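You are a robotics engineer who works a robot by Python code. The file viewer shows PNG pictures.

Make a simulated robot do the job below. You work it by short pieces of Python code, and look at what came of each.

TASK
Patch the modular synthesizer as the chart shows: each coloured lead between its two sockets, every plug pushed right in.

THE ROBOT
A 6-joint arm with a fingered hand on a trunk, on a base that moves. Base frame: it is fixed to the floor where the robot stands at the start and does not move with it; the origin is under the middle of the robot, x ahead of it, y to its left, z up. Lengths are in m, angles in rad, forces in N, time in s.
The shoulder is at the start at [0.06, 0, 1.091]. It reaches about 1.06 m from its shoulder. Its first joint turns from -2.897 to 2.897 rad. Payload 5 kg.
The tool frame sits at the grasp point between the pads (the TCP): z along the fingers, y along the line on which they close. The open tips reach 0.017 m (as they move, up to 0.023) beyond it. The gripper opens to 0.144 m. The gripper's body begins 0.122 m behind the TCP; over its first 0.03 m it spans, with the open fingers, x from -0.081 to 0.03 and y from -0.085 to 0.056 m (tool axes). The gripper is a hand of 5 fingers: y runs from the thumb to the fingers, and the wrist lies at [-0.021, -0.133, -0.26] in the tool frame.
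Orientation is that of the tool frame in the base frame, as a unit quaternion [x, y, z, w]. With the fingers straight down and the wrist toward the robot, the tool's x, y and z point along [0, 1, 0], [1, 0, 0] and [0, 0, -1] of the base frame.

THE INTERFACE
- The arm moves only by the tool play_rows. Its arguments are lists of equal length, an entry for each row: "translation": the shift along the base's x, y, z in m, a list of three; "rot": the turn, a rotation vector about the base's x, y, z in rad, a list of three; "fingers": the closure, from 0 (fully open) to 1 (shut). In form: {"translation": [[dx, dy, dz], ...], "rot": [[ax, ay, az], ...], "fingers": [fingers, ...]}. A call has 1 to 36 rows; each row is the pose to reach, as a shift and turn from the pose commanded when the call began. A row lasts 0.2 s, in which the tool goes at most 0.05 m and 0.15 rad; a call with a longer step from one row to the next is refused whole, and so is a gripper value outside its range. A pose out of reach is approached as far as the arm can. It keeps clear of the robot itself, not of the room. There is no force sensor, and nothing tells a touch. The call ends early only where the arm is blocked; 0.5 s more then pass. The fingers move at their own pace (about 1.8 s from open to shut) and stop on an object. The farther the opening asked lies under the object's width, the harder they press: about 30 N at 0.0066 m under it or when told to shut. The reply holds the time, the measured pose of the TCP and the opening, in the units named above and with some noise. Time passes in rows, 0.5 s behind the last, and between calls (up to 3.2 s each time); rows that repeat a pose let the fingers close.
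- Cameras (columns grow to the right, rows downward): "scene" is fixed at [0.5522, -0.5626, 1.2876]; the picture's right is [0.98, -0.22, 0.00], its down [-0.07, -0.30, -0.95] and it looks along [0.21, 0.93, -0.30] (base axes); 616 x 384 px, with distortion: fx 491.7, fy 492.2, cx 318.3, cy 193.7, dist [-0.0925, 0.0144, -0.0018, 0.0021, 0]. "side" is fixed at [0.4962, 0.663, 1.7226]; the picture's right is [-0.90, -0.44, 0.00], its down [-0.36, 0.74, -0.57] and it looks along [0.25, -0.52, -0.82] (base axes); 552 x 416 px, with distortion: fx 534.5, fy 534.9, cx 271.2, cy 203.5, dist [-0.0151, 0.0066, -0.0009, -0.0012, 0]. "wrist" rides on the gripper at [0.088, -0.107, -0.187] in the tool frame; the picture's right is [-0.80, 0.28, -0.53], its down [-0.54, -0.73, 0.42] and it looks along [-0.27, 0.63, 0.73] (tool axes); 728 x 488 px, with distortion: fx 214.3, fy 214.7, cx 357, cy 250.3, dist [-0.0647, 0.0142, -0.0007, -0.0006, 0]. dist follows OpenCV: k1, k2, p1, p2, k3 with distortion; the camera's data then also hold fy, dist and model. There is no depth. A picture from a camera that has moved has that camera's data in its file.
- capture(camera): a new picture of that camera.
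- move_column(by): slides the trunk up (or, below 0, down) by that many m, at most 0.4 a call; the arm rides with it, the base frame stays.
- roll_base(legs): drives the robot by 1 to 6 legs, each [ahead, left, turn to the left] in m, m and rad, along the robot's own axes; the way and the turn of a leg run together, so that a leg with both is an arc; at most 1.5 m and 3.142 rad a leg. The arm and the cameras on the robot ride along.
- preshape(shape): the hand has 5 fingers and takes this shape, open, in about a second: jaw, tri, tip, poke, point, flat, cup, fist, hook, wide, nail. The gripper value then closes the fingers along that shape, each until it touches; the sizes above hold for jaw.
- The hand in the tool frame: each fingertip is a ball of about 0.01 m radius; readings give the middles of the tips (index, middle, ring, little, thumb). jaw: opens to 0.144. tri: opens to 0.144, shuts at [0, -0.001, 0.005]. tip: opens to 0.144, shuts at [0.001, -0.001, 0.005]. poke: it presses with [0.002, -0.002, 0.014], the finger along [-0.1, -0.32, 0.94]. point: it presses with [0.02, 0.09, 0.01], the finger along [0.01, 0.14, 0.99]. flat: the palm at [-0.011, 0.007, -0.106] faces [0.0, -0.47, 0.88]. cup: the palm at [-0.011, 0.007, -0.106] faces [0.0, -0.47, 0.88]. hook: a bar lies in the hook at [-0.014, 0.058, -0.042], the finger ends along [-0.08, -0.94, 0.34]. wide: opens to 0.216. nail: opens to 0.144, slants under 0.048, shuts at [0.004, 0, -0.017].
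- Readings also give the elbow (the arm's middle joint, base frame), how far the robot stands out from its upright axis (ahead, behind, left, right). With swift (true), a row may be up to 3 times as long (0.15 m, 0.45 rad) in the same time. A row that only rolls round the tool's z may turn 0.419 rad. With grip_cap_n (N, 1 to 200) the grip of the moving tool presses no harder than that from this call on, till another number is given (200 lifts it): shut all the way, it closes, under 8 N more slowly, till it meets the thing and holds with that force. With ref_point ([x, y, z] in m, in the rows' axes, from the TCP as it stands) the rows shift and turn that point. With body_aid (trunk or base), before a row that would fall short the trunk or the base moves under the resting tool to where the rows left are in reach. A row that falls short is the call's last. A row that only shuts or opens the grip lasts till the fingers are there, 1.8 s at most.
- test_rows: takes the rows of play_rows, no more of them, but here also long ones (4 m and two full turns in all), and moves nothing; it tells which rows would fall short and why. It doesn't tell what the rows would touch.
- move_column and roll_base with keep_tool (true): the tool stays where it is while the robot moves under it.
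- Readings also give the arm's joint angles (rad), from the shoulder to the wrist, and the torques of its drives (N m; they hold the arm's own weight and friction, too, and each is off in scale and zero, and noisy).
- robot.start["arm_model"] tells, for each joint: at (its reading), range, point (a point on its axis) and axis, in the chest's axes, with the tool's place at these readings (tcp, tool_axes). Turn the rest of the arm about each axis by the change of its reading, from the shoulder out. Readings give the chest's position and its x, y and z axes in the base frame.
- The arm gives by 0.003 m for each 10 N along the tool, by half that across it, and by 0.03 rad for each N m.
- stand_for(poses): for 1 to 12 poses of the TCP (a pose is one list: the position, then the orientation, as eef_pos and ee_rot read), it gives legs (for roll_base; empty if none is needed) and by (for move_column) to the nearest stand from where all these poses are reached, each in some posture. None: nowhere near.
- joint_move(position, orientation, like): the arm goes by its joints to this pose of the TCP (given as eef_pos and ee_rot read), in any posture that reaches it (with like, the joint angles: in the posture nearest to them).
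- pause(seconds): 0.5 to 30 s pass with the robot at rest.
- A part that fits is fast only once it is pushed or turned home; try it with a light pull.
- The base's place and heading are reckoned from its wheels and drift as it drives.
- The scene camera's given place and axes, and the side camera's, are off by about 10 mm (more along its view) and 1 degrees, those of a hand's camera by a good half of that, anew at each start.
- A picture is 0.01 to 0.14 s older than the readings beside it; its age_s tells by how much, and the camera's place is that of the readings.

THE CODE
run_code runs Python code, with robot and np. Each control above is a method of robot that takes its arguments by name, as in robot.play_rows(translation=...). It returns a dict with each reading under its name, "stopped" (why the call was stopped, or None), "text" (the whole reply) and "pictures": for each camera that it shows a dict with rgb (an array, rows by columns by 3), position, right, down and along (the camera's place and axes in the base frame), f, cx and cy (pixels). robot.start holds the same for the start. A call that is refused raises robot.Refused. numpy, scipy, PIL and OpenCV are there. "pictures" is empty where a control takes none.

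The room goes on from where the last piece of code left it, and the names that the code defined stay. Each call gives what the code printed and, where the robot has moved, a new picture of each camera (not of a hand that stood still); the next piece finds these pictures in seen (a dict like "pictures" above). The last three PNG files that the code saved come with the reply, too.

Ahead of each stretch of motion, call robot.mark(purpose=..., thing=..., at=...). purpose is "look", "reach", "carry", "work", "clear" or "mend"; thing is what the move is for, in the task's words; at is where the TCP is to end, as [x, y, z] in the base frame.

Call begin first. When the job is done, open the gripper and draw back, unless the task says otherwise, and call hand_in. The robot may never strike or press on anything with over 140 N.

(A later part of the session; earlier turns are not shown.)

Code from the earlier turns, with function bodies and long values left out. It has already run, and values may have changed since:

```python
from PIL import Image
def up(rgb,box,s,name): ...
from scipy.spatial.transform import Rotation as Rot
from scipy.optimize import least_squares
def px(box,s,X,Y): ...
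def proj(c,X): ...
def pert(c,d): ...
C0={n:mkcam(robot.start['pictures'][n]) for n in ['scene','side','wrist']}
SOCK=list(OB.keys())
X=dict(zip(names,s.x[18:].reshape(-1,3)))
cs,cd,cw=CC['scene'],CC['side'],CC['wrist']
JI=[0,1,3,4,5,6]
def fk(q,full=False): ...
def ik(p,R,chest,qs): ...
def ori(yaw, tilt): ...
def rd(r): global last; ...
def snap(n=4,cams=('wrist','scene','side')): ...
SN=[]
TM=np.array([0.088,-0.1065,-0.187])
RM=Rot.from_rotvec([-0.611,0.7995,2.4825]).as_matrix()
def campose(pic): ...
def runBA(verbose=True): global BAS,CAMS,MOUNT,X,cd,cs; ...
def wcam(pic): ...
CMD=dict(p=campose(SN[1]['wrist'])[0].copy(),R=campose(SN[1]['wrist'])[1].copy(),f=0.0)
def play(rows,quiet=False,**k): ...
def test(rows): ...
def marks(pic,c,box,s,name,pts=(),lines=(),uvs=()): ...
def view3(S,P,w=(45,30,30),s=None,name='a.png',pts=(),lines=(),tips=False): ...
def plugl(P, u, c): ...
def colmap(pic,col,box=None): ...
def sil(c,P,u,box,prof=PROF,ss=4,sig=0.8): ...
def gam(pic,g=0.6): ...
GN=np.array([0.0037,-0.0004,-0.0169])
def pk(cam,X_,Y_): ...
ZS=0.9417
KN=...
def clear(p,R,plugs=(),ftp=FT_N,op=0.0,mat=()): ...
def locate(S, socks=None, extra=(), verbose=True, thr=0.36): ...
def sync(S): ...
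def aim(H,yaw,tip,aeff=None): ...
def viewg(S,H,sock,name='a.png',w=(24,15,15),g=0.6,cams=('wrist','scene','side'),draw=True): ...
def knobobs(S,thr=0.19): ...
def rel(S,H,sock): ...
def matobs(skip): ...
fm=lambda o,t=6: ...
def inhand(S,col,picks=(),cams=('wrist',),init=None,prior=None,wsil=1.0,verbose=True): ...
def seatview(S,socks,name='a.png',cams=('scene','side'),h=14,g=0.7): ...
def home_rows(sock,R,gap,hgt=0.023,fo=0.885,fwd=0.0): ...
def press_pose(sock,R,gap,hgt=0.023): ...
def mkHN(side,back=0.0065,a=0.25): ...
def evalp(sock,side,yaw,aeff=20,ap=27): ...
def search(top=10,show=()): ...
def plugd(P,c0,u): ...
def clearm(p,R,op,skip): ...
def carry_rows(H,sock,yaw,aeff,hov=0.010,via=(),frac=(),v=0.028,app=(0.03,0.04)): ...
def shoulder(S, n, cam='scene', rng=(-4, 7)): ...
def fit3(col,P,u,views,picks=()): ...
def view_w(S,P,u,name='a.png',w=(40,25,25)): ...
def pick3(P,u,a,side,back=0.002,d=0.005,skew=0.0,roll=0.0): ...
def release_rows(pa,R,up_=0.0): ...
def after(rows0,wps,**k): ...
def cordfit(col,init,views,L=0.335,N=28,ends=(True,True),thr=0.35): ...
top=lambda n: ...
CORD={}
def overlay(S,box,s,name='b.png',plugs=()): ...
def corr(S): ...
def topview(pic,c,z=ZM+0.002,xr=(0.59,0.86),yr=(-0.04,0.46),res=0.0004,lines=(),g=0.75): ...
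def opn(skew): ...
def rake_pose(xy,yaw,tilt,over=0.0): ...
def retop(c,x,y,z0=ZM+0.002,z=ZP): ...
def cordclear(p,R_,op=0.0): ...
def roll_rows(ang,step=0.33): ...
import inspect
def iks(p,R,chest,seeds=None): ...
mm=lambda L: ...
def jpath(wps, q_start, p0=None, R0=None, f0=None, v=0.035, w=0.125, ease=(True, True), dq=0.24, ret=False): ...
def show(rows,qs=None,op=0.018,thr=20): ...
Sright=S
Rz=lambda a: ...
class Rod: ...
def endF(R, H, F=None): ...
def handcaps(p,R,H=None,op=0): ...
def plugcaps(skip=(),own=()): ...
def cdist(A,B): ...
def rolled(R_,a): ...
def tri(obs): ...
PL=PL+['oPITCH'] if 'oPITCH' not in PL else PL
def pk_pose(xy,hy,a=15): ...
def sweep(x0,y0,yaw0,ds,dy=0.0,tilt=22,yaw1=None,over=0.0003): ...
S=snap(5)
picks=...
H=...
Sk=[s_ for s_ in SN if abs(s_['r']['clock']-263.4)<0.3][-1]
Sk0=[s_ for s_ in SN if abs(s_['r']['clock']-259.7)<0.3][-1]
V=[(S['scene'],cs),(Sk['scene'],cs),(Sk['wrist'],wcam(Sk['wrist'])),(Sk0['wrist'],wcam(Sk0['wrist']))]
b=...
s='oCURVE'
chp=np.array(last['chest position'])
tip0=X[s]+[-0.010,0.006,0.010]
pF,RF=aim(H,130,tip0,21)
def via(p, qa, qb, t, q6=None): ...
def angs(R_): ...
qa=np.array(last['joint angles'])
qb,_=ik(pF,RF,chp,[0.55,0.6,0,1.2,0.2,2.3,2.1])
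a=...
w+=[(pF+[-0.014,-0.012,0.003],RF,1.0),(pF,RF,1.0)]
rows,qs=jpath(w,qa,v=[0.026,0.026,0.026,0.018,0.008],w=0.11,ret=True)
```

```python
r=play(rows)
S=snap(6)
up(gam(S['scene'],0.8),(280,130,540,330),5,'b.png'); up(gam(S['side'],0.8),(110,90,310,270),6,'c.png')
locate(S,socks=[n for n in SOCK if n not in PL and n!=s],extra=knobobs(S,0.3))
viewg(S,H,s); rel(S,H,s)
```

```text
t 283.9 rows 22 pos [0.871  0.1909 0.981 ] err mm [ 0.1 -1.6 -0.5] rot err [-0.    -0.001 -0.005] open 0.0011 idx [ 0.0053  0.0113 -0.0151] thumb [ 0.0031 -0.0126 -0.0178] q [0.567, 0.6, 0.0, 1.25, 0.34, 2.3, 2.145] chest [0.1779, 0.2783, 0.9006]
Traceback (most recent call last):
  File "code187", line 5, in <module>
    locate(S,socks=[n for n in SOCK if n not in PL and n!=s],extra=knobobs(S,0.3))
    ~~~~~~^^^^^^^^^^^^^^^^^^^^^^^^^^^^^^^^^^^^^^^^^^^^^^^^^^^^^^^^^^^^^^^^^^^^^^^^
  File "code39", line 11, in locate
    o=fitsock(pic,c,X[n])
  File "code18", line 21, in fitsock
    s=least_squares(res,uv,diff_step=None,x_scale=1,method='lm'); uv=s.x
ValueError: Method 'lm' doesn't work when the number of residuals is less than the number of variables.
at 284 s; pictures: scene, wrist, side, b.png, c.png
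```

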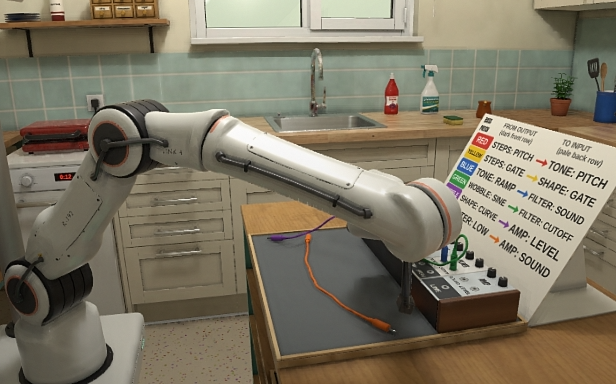

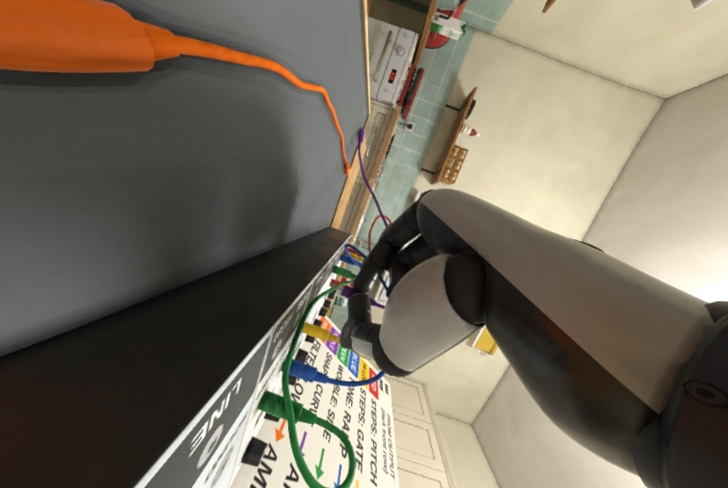

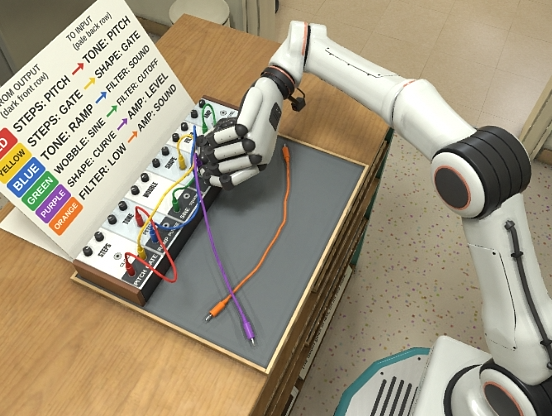

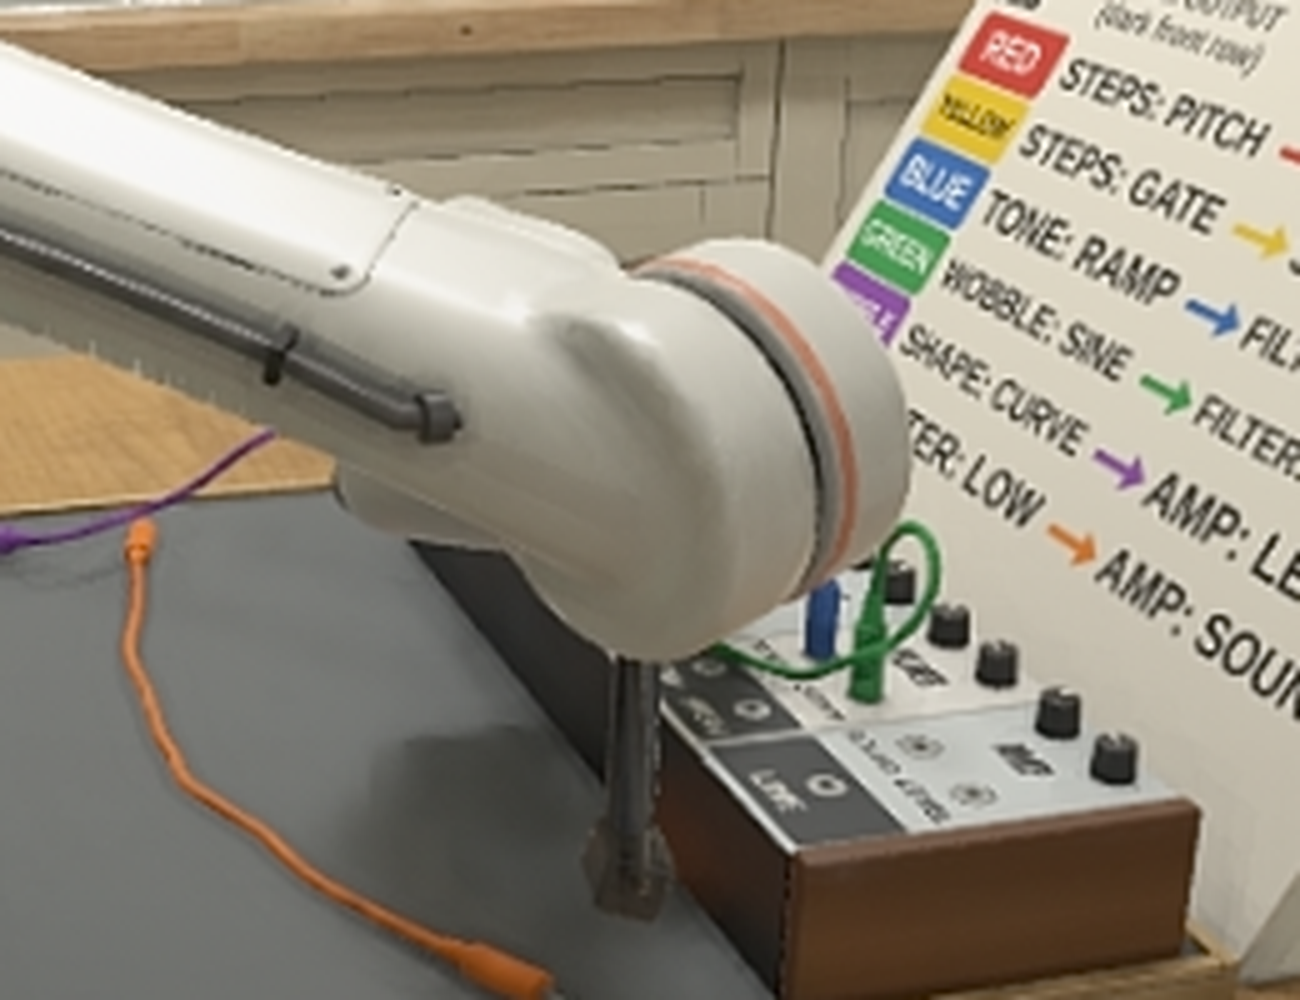

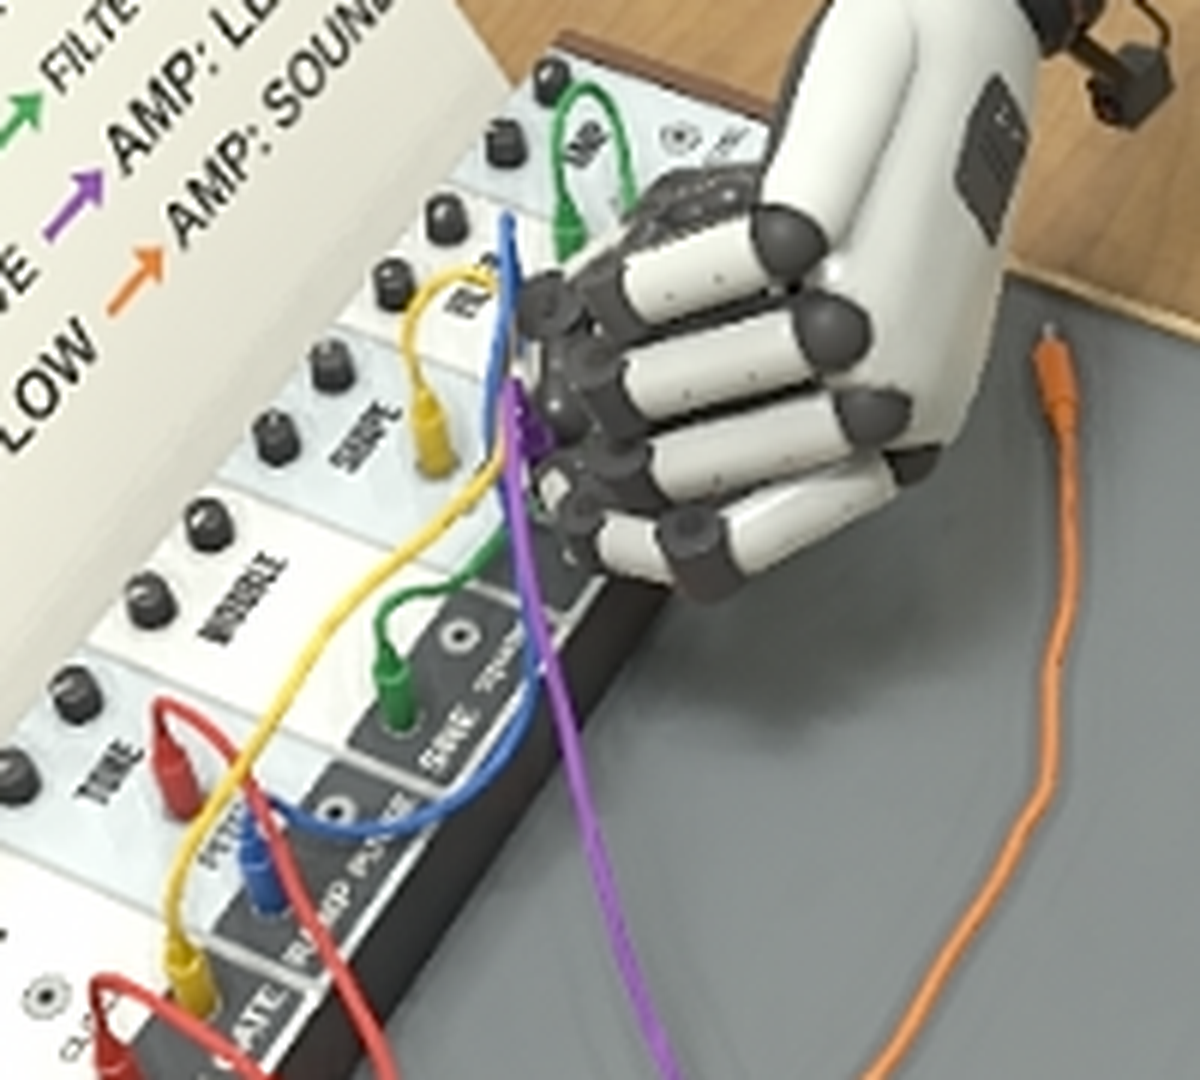

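```python
S['wrist'].update(S['wrist']['orig'])
print(campose(S['wrist'])[0],S['p'],CMD['p'])
overlay(S,(230,230,390,480),5,'b.png',plugs=PL)
viewg(S,H,s,cams=('wrist','side'),w=(24,15,15)); rel(S,H,s)
up(gam(S['wrist'],0.7),(230,230,390,480),5,'c.png')
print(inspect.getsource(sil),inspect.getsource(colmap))
```

```text
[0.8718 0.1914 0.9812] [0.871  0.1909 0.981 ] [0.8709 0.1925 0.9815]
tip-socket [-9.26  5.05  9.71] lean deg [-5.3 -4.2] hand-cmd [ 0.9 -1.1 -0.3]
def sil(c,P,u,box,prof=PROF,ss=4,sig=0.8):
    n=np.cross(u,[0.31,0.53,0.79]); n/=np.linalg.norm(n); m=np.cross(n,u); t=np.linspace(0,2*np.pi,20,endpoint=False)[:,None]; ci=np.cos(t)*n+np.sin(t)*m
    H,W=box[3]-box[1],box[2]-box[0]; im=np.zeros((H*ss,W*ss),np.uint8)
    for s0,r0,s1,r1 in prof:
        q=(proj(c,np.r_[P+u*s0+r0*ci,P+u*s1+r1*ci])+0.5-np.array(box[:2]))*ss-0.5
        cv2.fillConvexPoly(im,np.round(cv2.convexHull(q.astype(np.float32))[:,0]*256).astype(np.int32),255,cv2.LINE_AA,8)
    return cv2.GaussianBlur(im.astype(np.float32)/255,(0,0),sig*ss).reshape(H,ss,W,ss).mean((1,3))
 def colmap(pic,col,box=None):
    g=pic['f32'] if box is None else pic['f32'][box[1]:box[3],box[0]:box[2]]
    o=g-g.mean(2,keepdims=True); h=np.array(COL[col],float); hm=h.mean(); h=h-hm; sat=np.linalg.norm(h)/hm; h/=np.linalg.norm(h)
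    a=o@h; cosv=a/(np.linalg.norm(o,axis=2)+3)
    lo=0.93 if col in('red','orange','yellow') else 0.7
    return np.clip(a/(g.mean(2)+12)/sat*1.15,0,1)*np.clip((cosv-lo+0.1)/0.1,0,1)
at 284 s; pictures: b.png, a.png, c.png
```

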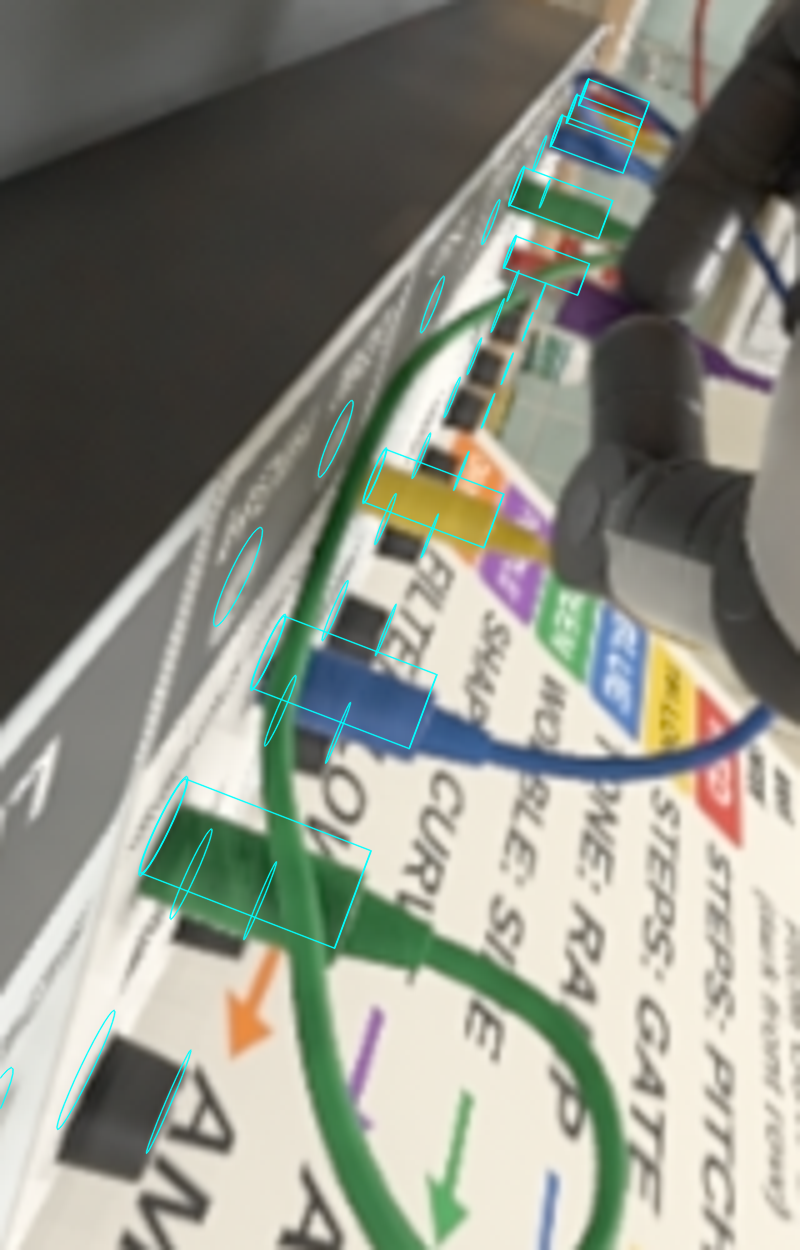

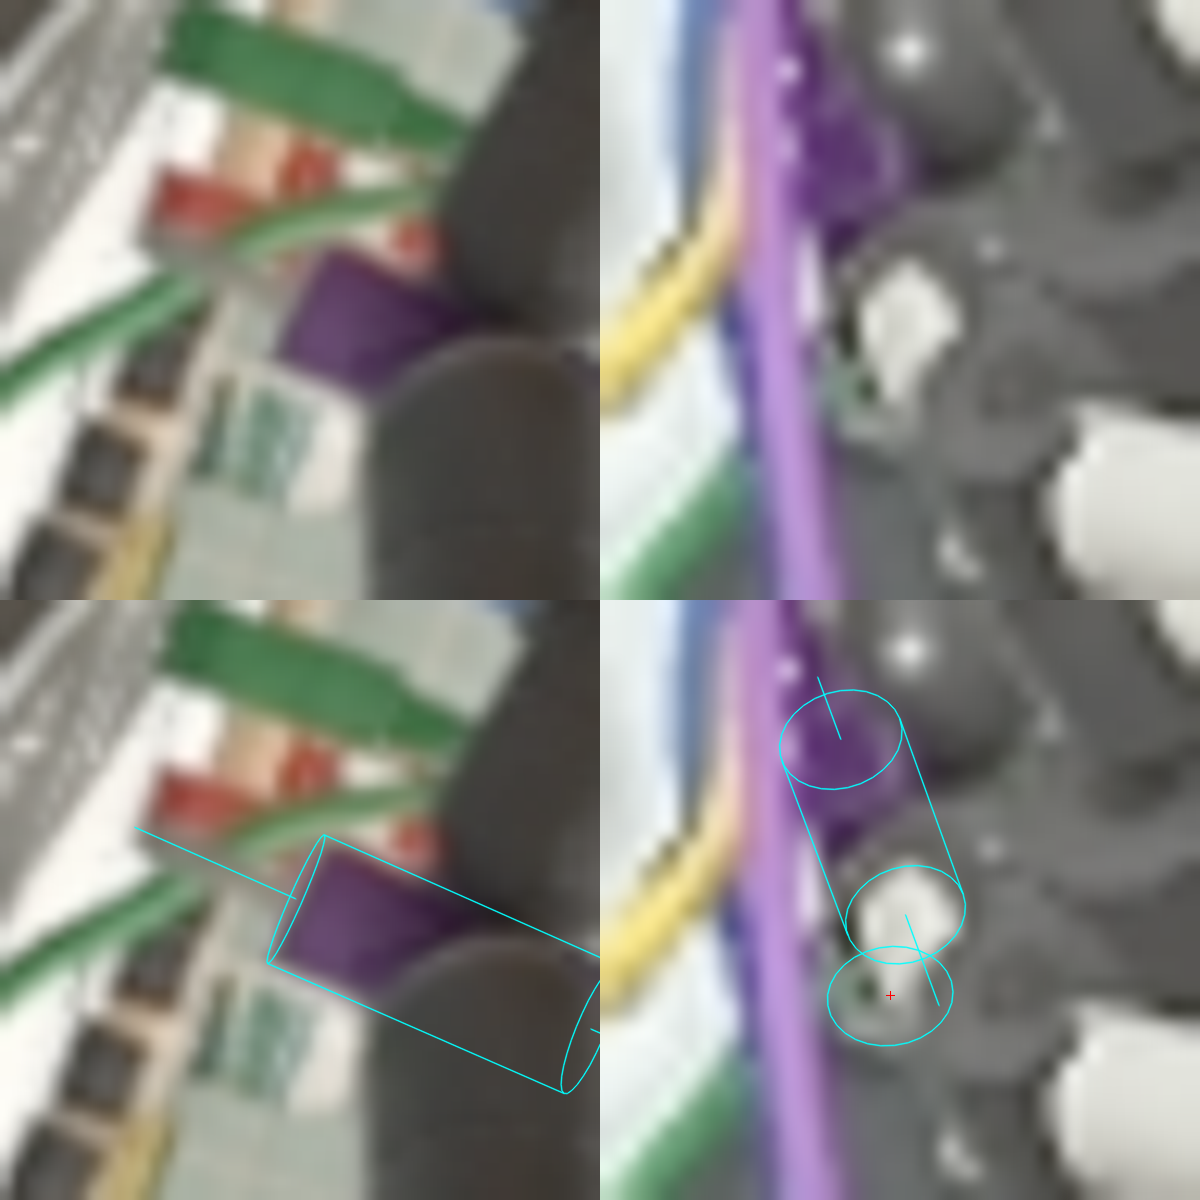

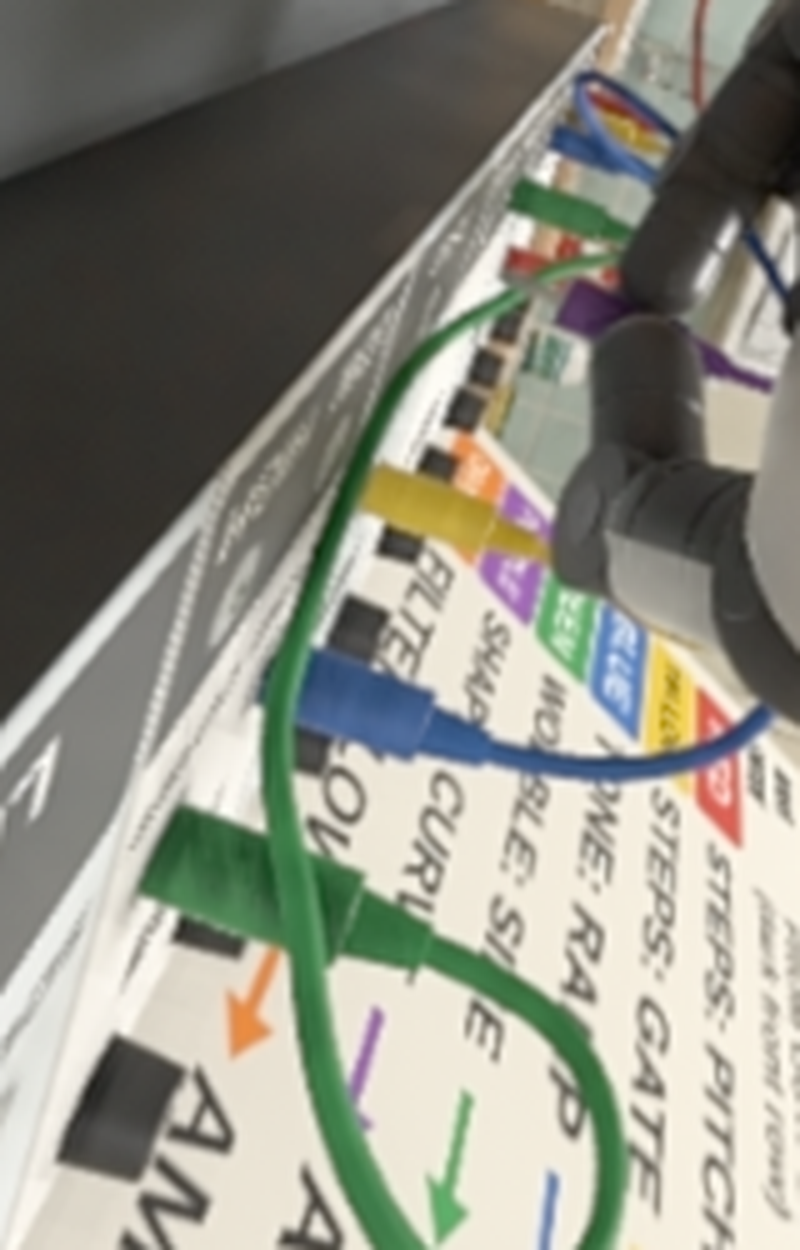

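```python
bx=(230,230,390,480); Z=np.array([0,0,0.026]); kk=int(np.argmin([np.linalg.norm(proj(wcam(S['wrist']),K)-px(bx,5,90,1085)) for K in KN]))
pp=[('iCUTOFF',0,161,846),('iCUTOFF',1,346,918),('iFSOUND',1,422,726),('iGATE',0,370,485),('iGATE',1,491,529),('oSINE',0,515,194),('oSINE',1,602,223),('oRAMP',0,555,139),('iPITCH',0,508,260),('oHIGH',0,238,591),('oLOW',0,335,447)]
ob=[(X[n]+Z*t,px(bx,5,a,b),0.45,n+str(t)) for n,t,a,b in pp]+[(KN[kk],px(bx,5,90,1097),0.8,'kn')]
ko=knobobs(S,0.3); print([k[3] for k in ko])
locate(S,socks=['iCLOCK'][:0] or ['oPITCH'][:0] or None,extra=ob) if False else None
def locate2(S,obs,pri=(.0015,.0015,.001,.005,.005,.005)):
    pic=S['wrist']
    if 'orig' not in pic: pic['orig']={k:np.array(pic[k]) for k in('position','right','down','along')}
    pic.update(pic['orig']); p,R=campose(pic)
    def cam(d):
        Rn=Rot.from_rotvec(d[3:]).as_matrix()@R; q=dict(C0['wrist']); q['t']=p+d[:3]+Rn@TM; q['R']=Rn@RM; return q
    def f(d):
        c=pert(cam(d),MOUNT); return np.concatenate([(proj(c,P)-uv)/sg for P,uv,sg,n in obs]+[d/np.array(pri)])
    s_=least_squares(f,np.zeros(6),loss='soft_l1',x_scale=1e-3); q=cam(s_.x); pic['position']=q['t']; pic['right'],pic['down'],pic['along']=q['R'].T
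    print('locate',(s_.x*1e3).round(1),'sd',(np.sqrt(np.diag(np.linalg.inv(s_.jac.T@s_.jac)))*1e3).round(1),{n:(proj(pert(q,MOUNT),P)-uv).round(1).tolist() for P,uv,sg,n in obs})
locate2(S,ob+ko)
picks=[('wrist',.027,pk('wrist',140,240),0.5),('wrist',.013,pk('wrist',303,303),0.3)]
H2=inhand(S,'purple',picks,init=H,prior=np.array([.003,.001,.0012,.1,.1]),wsil=0.3)
rel(S,H2,s); viewg(S,H2,s,cams=('wrist','side')); overlay(S,bx,5,'b.png',plugs=PL)
p,R_=campose(S['wrist']); view3({k:S[k] for k in('wrist','side','ft')},p+R_@GN,w=(30,25,22),tips=True,name='c.png')
```

```text
[]
locate [-0.9  2.  -0.5  2.5  0.9  6.7] sd [0.5 0.5 0.2 2.2 4.1 2.9] {'iCUTOFF0': [-0.2, -0.4], 'iCUTOFF1': [1.3, -0.0], 'iFSOUND1': [0.1, -0.1], 'iGATE0': [0.5, 0.2], 'iGATE1': [0.3, 0.4], 'oSINE0': [-0.2, -0.2], 'oSINE1': [0.4, 0.7], 'oRAMP0': [-0.3, -0.4], 'iPITCH0': [-0.2, -0.3], 'oHIGH0': [-0.3, 0.0], 'oLOW0': [-0.2, 0.5], 'kn': [-1.8, -1.1]}
centre [ 6.1 -1.6 -9.5] a 15.7 b -0.4 tip [32.1 -1.7 -2.2] pick res [[0.0, -0.3], [-0.0, 0.2]]
tip-socket [-9.34  7.65  9.84] lean deg [-4.  -3.5] hand-cmd [-0.1  1.  -0.8]
at 284 s; pictures: a.png, b.png, c.png
```

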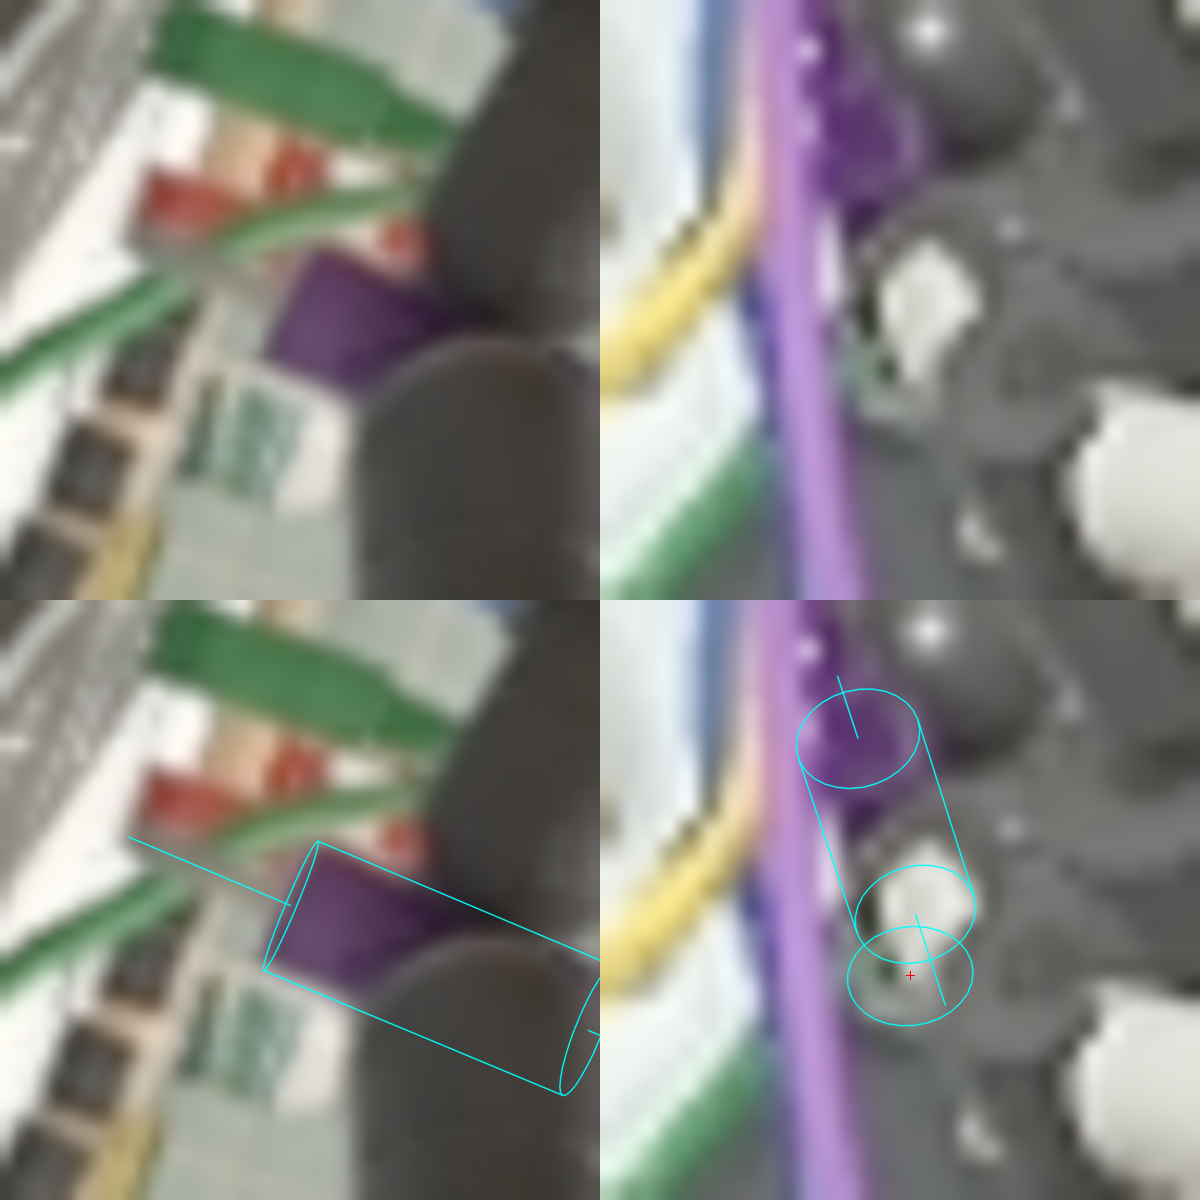

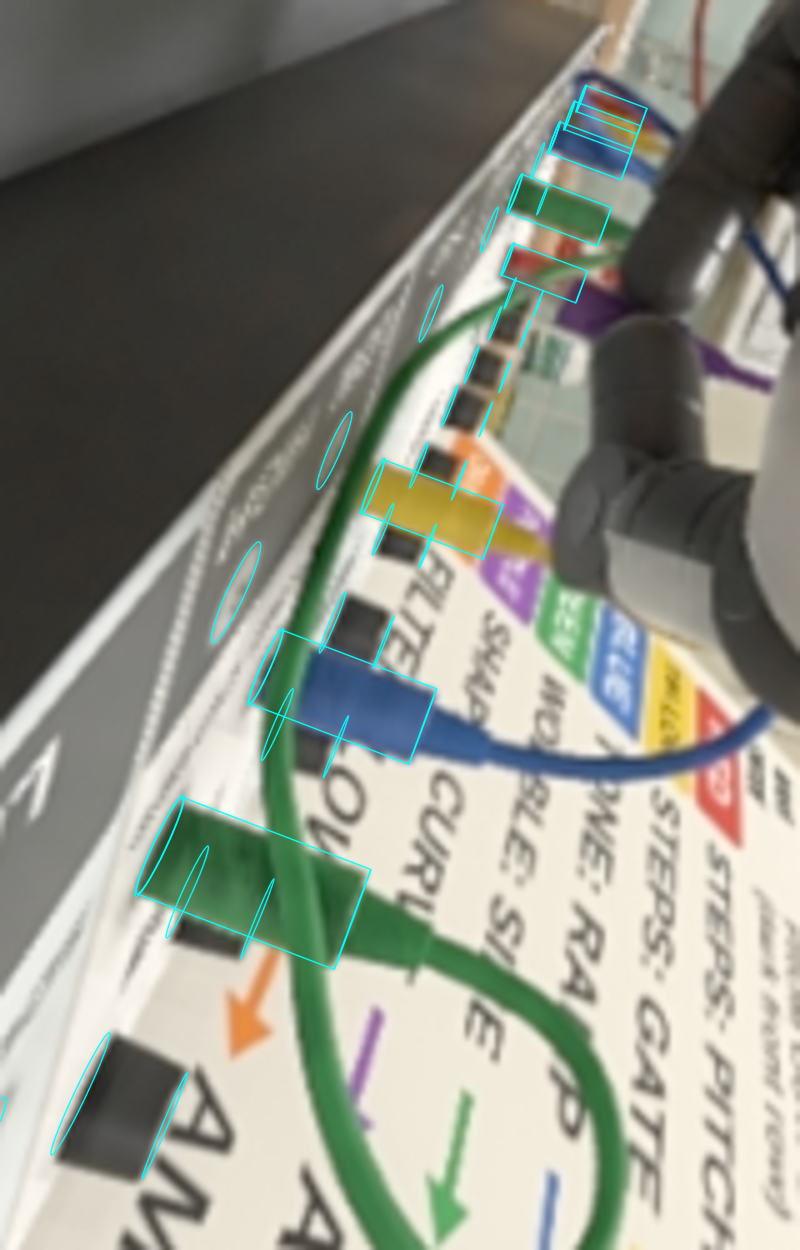

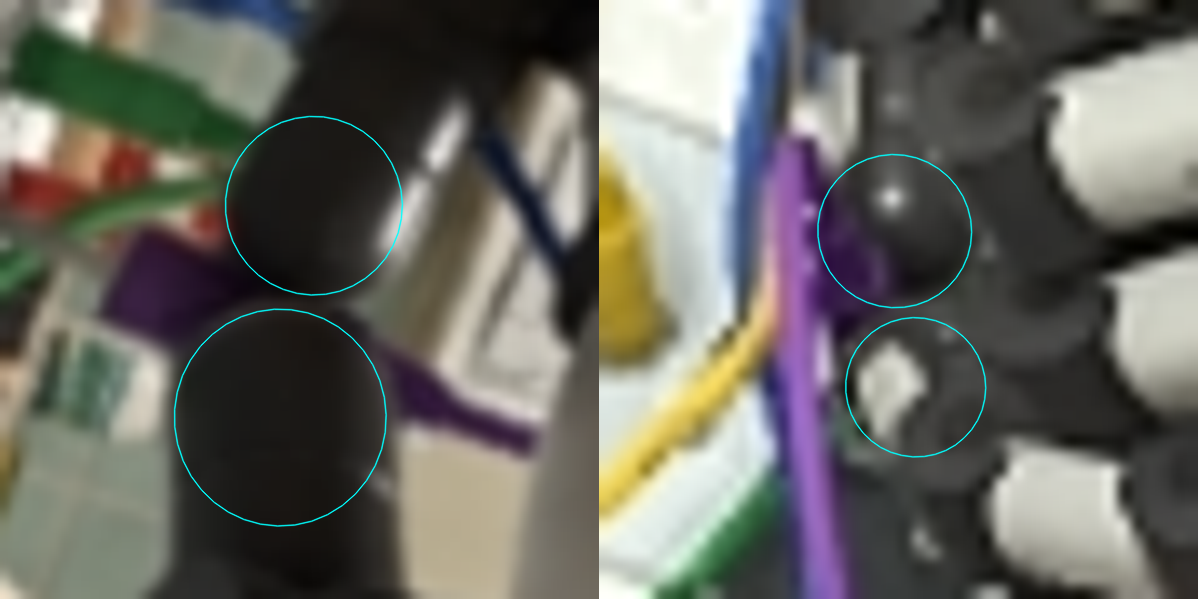

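```python
H=H2; COR=corr(S); sync(S); R=CMD['R'].copy(); tp=R@(H[0]+H[1]*.027)
at=lambda d:(X[s]+np.array(d)*1e-3-tp,R,1.0)
rows=[at(d) for d in ((-8,8,6),(-5,8.5,3.2),(0,9,2.3),(6,10,2.2),(12,11,2.2),(17,12,2.2),(19,12.5,2.3),(15,10.5,2.8),(8,6,3.5),(2,1.5,4.5),(0,0,5))]
for p_,R_,_ in rows: print(fm(clear(p_,R_,PL),8),fm(cordclear(p_,R_),4))
T0=np.array(S['r']['joint torques'])
robot.mark(purpose='work',thing='push the green cord off the SHAPE: CURVE socket with the purple plug',at=rows[-1][0].tolist())
r=play(rows); print(np.array(r['joint torques'])-T0)
Sp=S; S=snap(6)
S['wrist'].setdefault('orig',{k:np.array(S['wrist'][k]) for k in('position','right','down','along')})
up(gam(S['wrist'],0.7),bx,5,'c.png'); up(gam(S['side'],0.8),(150,110,240,220),10,'b.png')
```

```text
{} {'blue': (2.8, 'm2'), 'yellow': (0.6, 'r1')}
{} {'blue': (0.6, 'r2'), 'yellow': (-3.4, 'r1')}
{} {'blue': (-4.1, 'm1'), 'yellow': (-5.7, 'r1')}
{} {'blue': (-9.7, 'm1'), 'yellow': (-4.2, 'r2')}
{'iFSOUND': (5.9, 't2'), 'iGATE': (7.9, 't3')} {'blue': (-8.2, 'm1'), 'yellow': (-4.9, 'r2')}
{'iFSOUND': (3.5, 't2'), 'iGATE': (3.3, 't3')} {'blue': (-9.3, 'm1'), 'yellow': (-5.2, 'r3')}
{'iFSOUND': (2.4, 't2'), 'iGATE': (1.3, 't3')} {'blue': (-10.7, 'm1'), 'yellow': (-4.8, 'r3')}
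{'iFSOUND': (3.8, 't2'), 'iGATE': (5.8, 't3')} {'blue': (-6.8, 'm1'), 'yellow': (-5.1, 'r2')}
{'iFSOUND': (5.3, 'tj')} {'blue': (-8.3, 'm1'), 'yellow': (-3.5, 'r2')}
{'iFSOUND': (7.2, 'tj')} {'blue': (-1.7, 'm1'), 'yellow': (-2.5, 'r1')}
{} {'blue': (0.7, 'm1'), 'yellow': (-1.6, 'r1')}
t 286.4 rows 11 pos [0.8792 0.1833 0.9749] err mm [-1.  -2.5 -0.9] rot err [-0.003 -0.005 -0.008] open 0.0002 idx [ 0.0052  0.01   -0.0147] thumb [ 0.0032 -0.0131 -0.0171] q [0.571, 0.641, 0.0, 1.201, 0.337, 2.309, 2.145] chest [0.178, 0.2783, 0.9006]
[ 0.29 -0.94  0.47 -0.63 -0.14  0.13 -0.06]
at 286 s; pictures: scene, wrist, side, c.png, b.png
```

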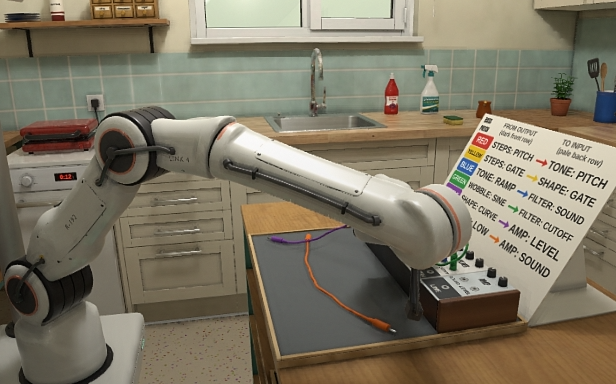

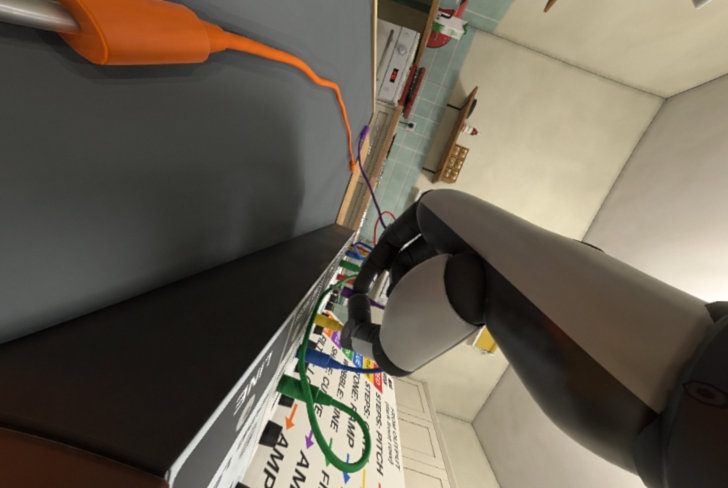

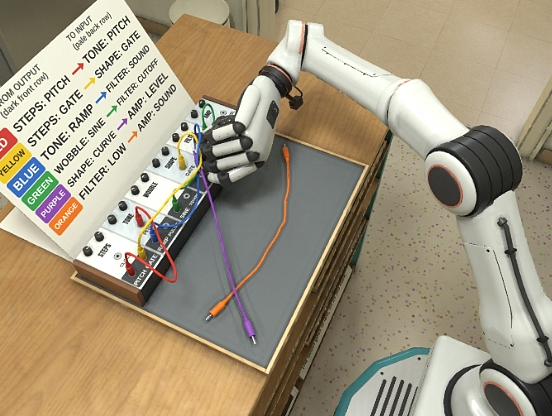

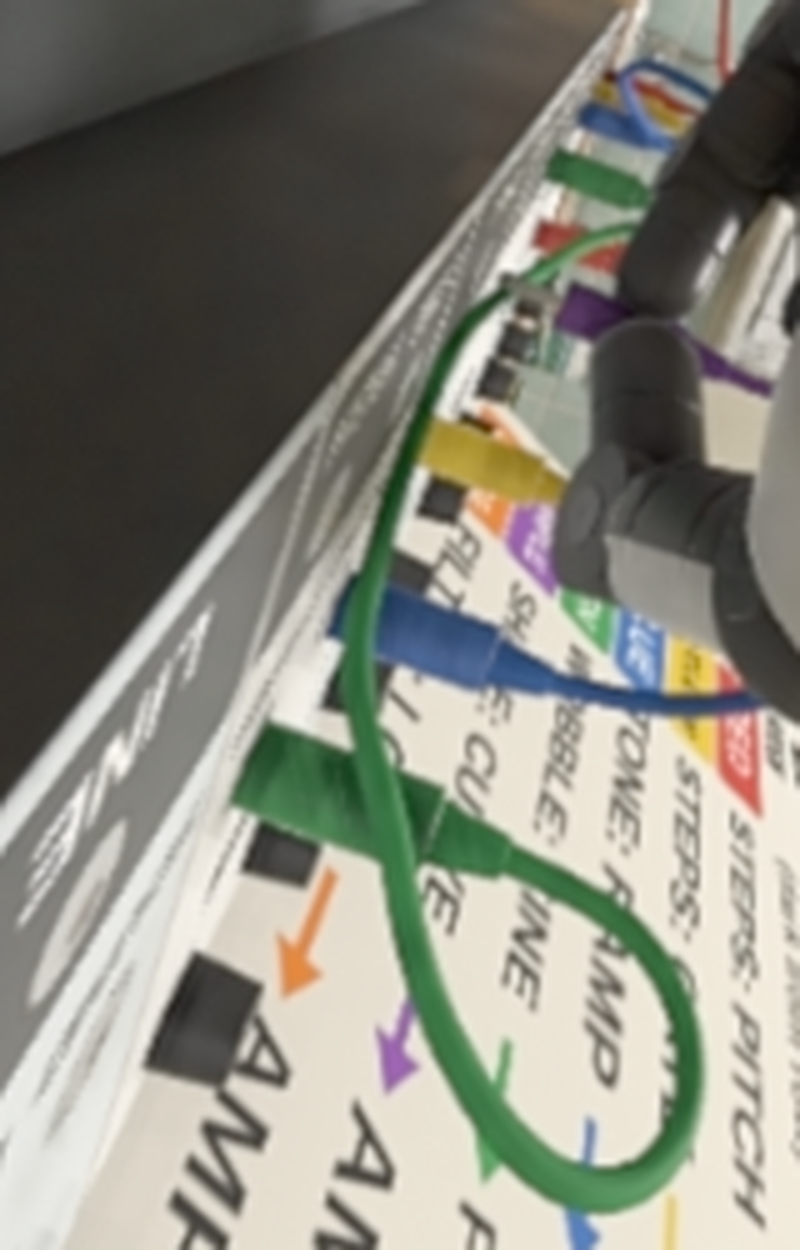

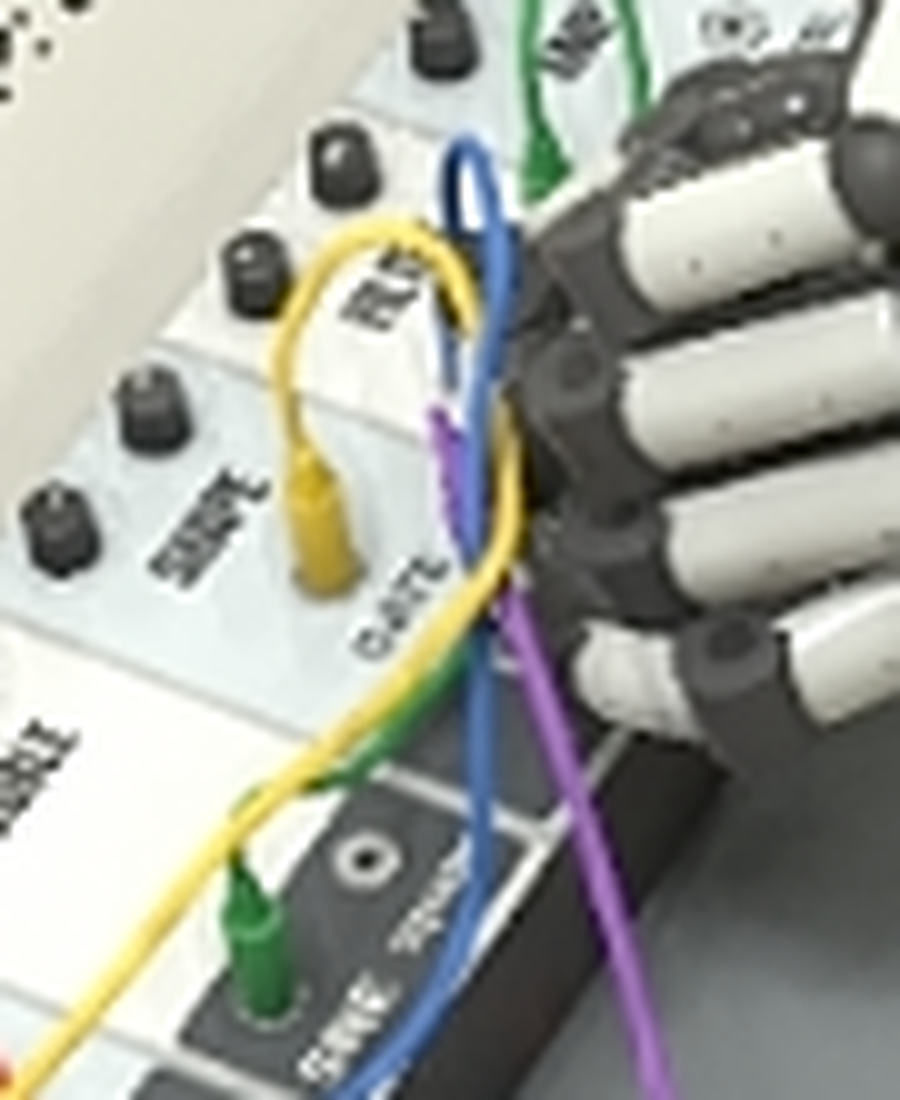

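```python
pp=[('iCUTOFF',0,251,762),('iCUTOFF',1,432,827),('iFSOUND',1,494,657),('iFSOUND',0,339,603),('iGATE',1,537,484),('oSINE',0,552,163),('oSINE',1,640,193),('oRAMP',0,584,114),('iPITCH',0,538,234),('oLINE',0,78,912)]
ob=[(X[n]+Z*t,px(bx,5,a,b),0.45 if n!='oLINE' else 1.5,n+str(t)) for n,t,a,b in pp]+[(KN[kk],px(bx,5,172,1010),1.2,'kn')]
locate2(S,ob); rel(S,H,s)
t=np.linspace(0,2*np.pi,30); ci=np.c_[np.cos(t),np.sin(t),0*t]; ims=[]
for S_ in (Sp,S):
    c=wcam(S_['wrist']); p,R_=campose(S_['wrist']); G=CORD['green'][10:24]
    ims.append(marks(dict(rgb=gam(S_['wrist'],0.7)),c,(290,265,360,335),12,None,lines=[G,X[s]+0.0058*ci]+plugl(p+R_@H[0],R_@H[1],c)))
Image.fromarray(np.concatenate(ims,1)).save('a.png')
ims=[marks(dict(rgb=gam(S_['side'],0.8)),cd,(170,160,215,205),18,None,lines=[CORD['green'][14:24],X[s]+0.0058*ci]) for S_ in (Sp,S)]
Image.fromarray(np.concatenate(ims,1)).save('b.png')
up(gam(S['wrist'],0.7),(300,265,360,315),20,'c.png')
```

```text
locate [-2.4  1.1 -0.9  0.2  6.2  1.5] sd [0.7 0.8 0.2 2.1 6.8 3.9] {'iCUTOFF0': [-0.0, -0.3], 'iCUTOFF1': [0.6, 0.6], 'iFSOUND1': [-1.2, 0.4], 'iFSOUND0': [-0.4, -0.1], 'iGATE1': [1.0, -0.1], 'oSINE0': [-0.1, 0.0], 'oSINE1': [-0.2, 0.5], 'oRAMP0': [-0.0, -0.3], 'iPITCH0': [0.2, -0.5], 'oLINE0': [0.7, -1.0], 'kn': [-0.6, -1.5]}
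tip-socket [-1.04 -1.28  3.65] lean deg [-4.1 -3.5] hand-cmd [-0.9 -1.3 -1.4]
at 286 s; pictures: a.png, b.png, c.png
```

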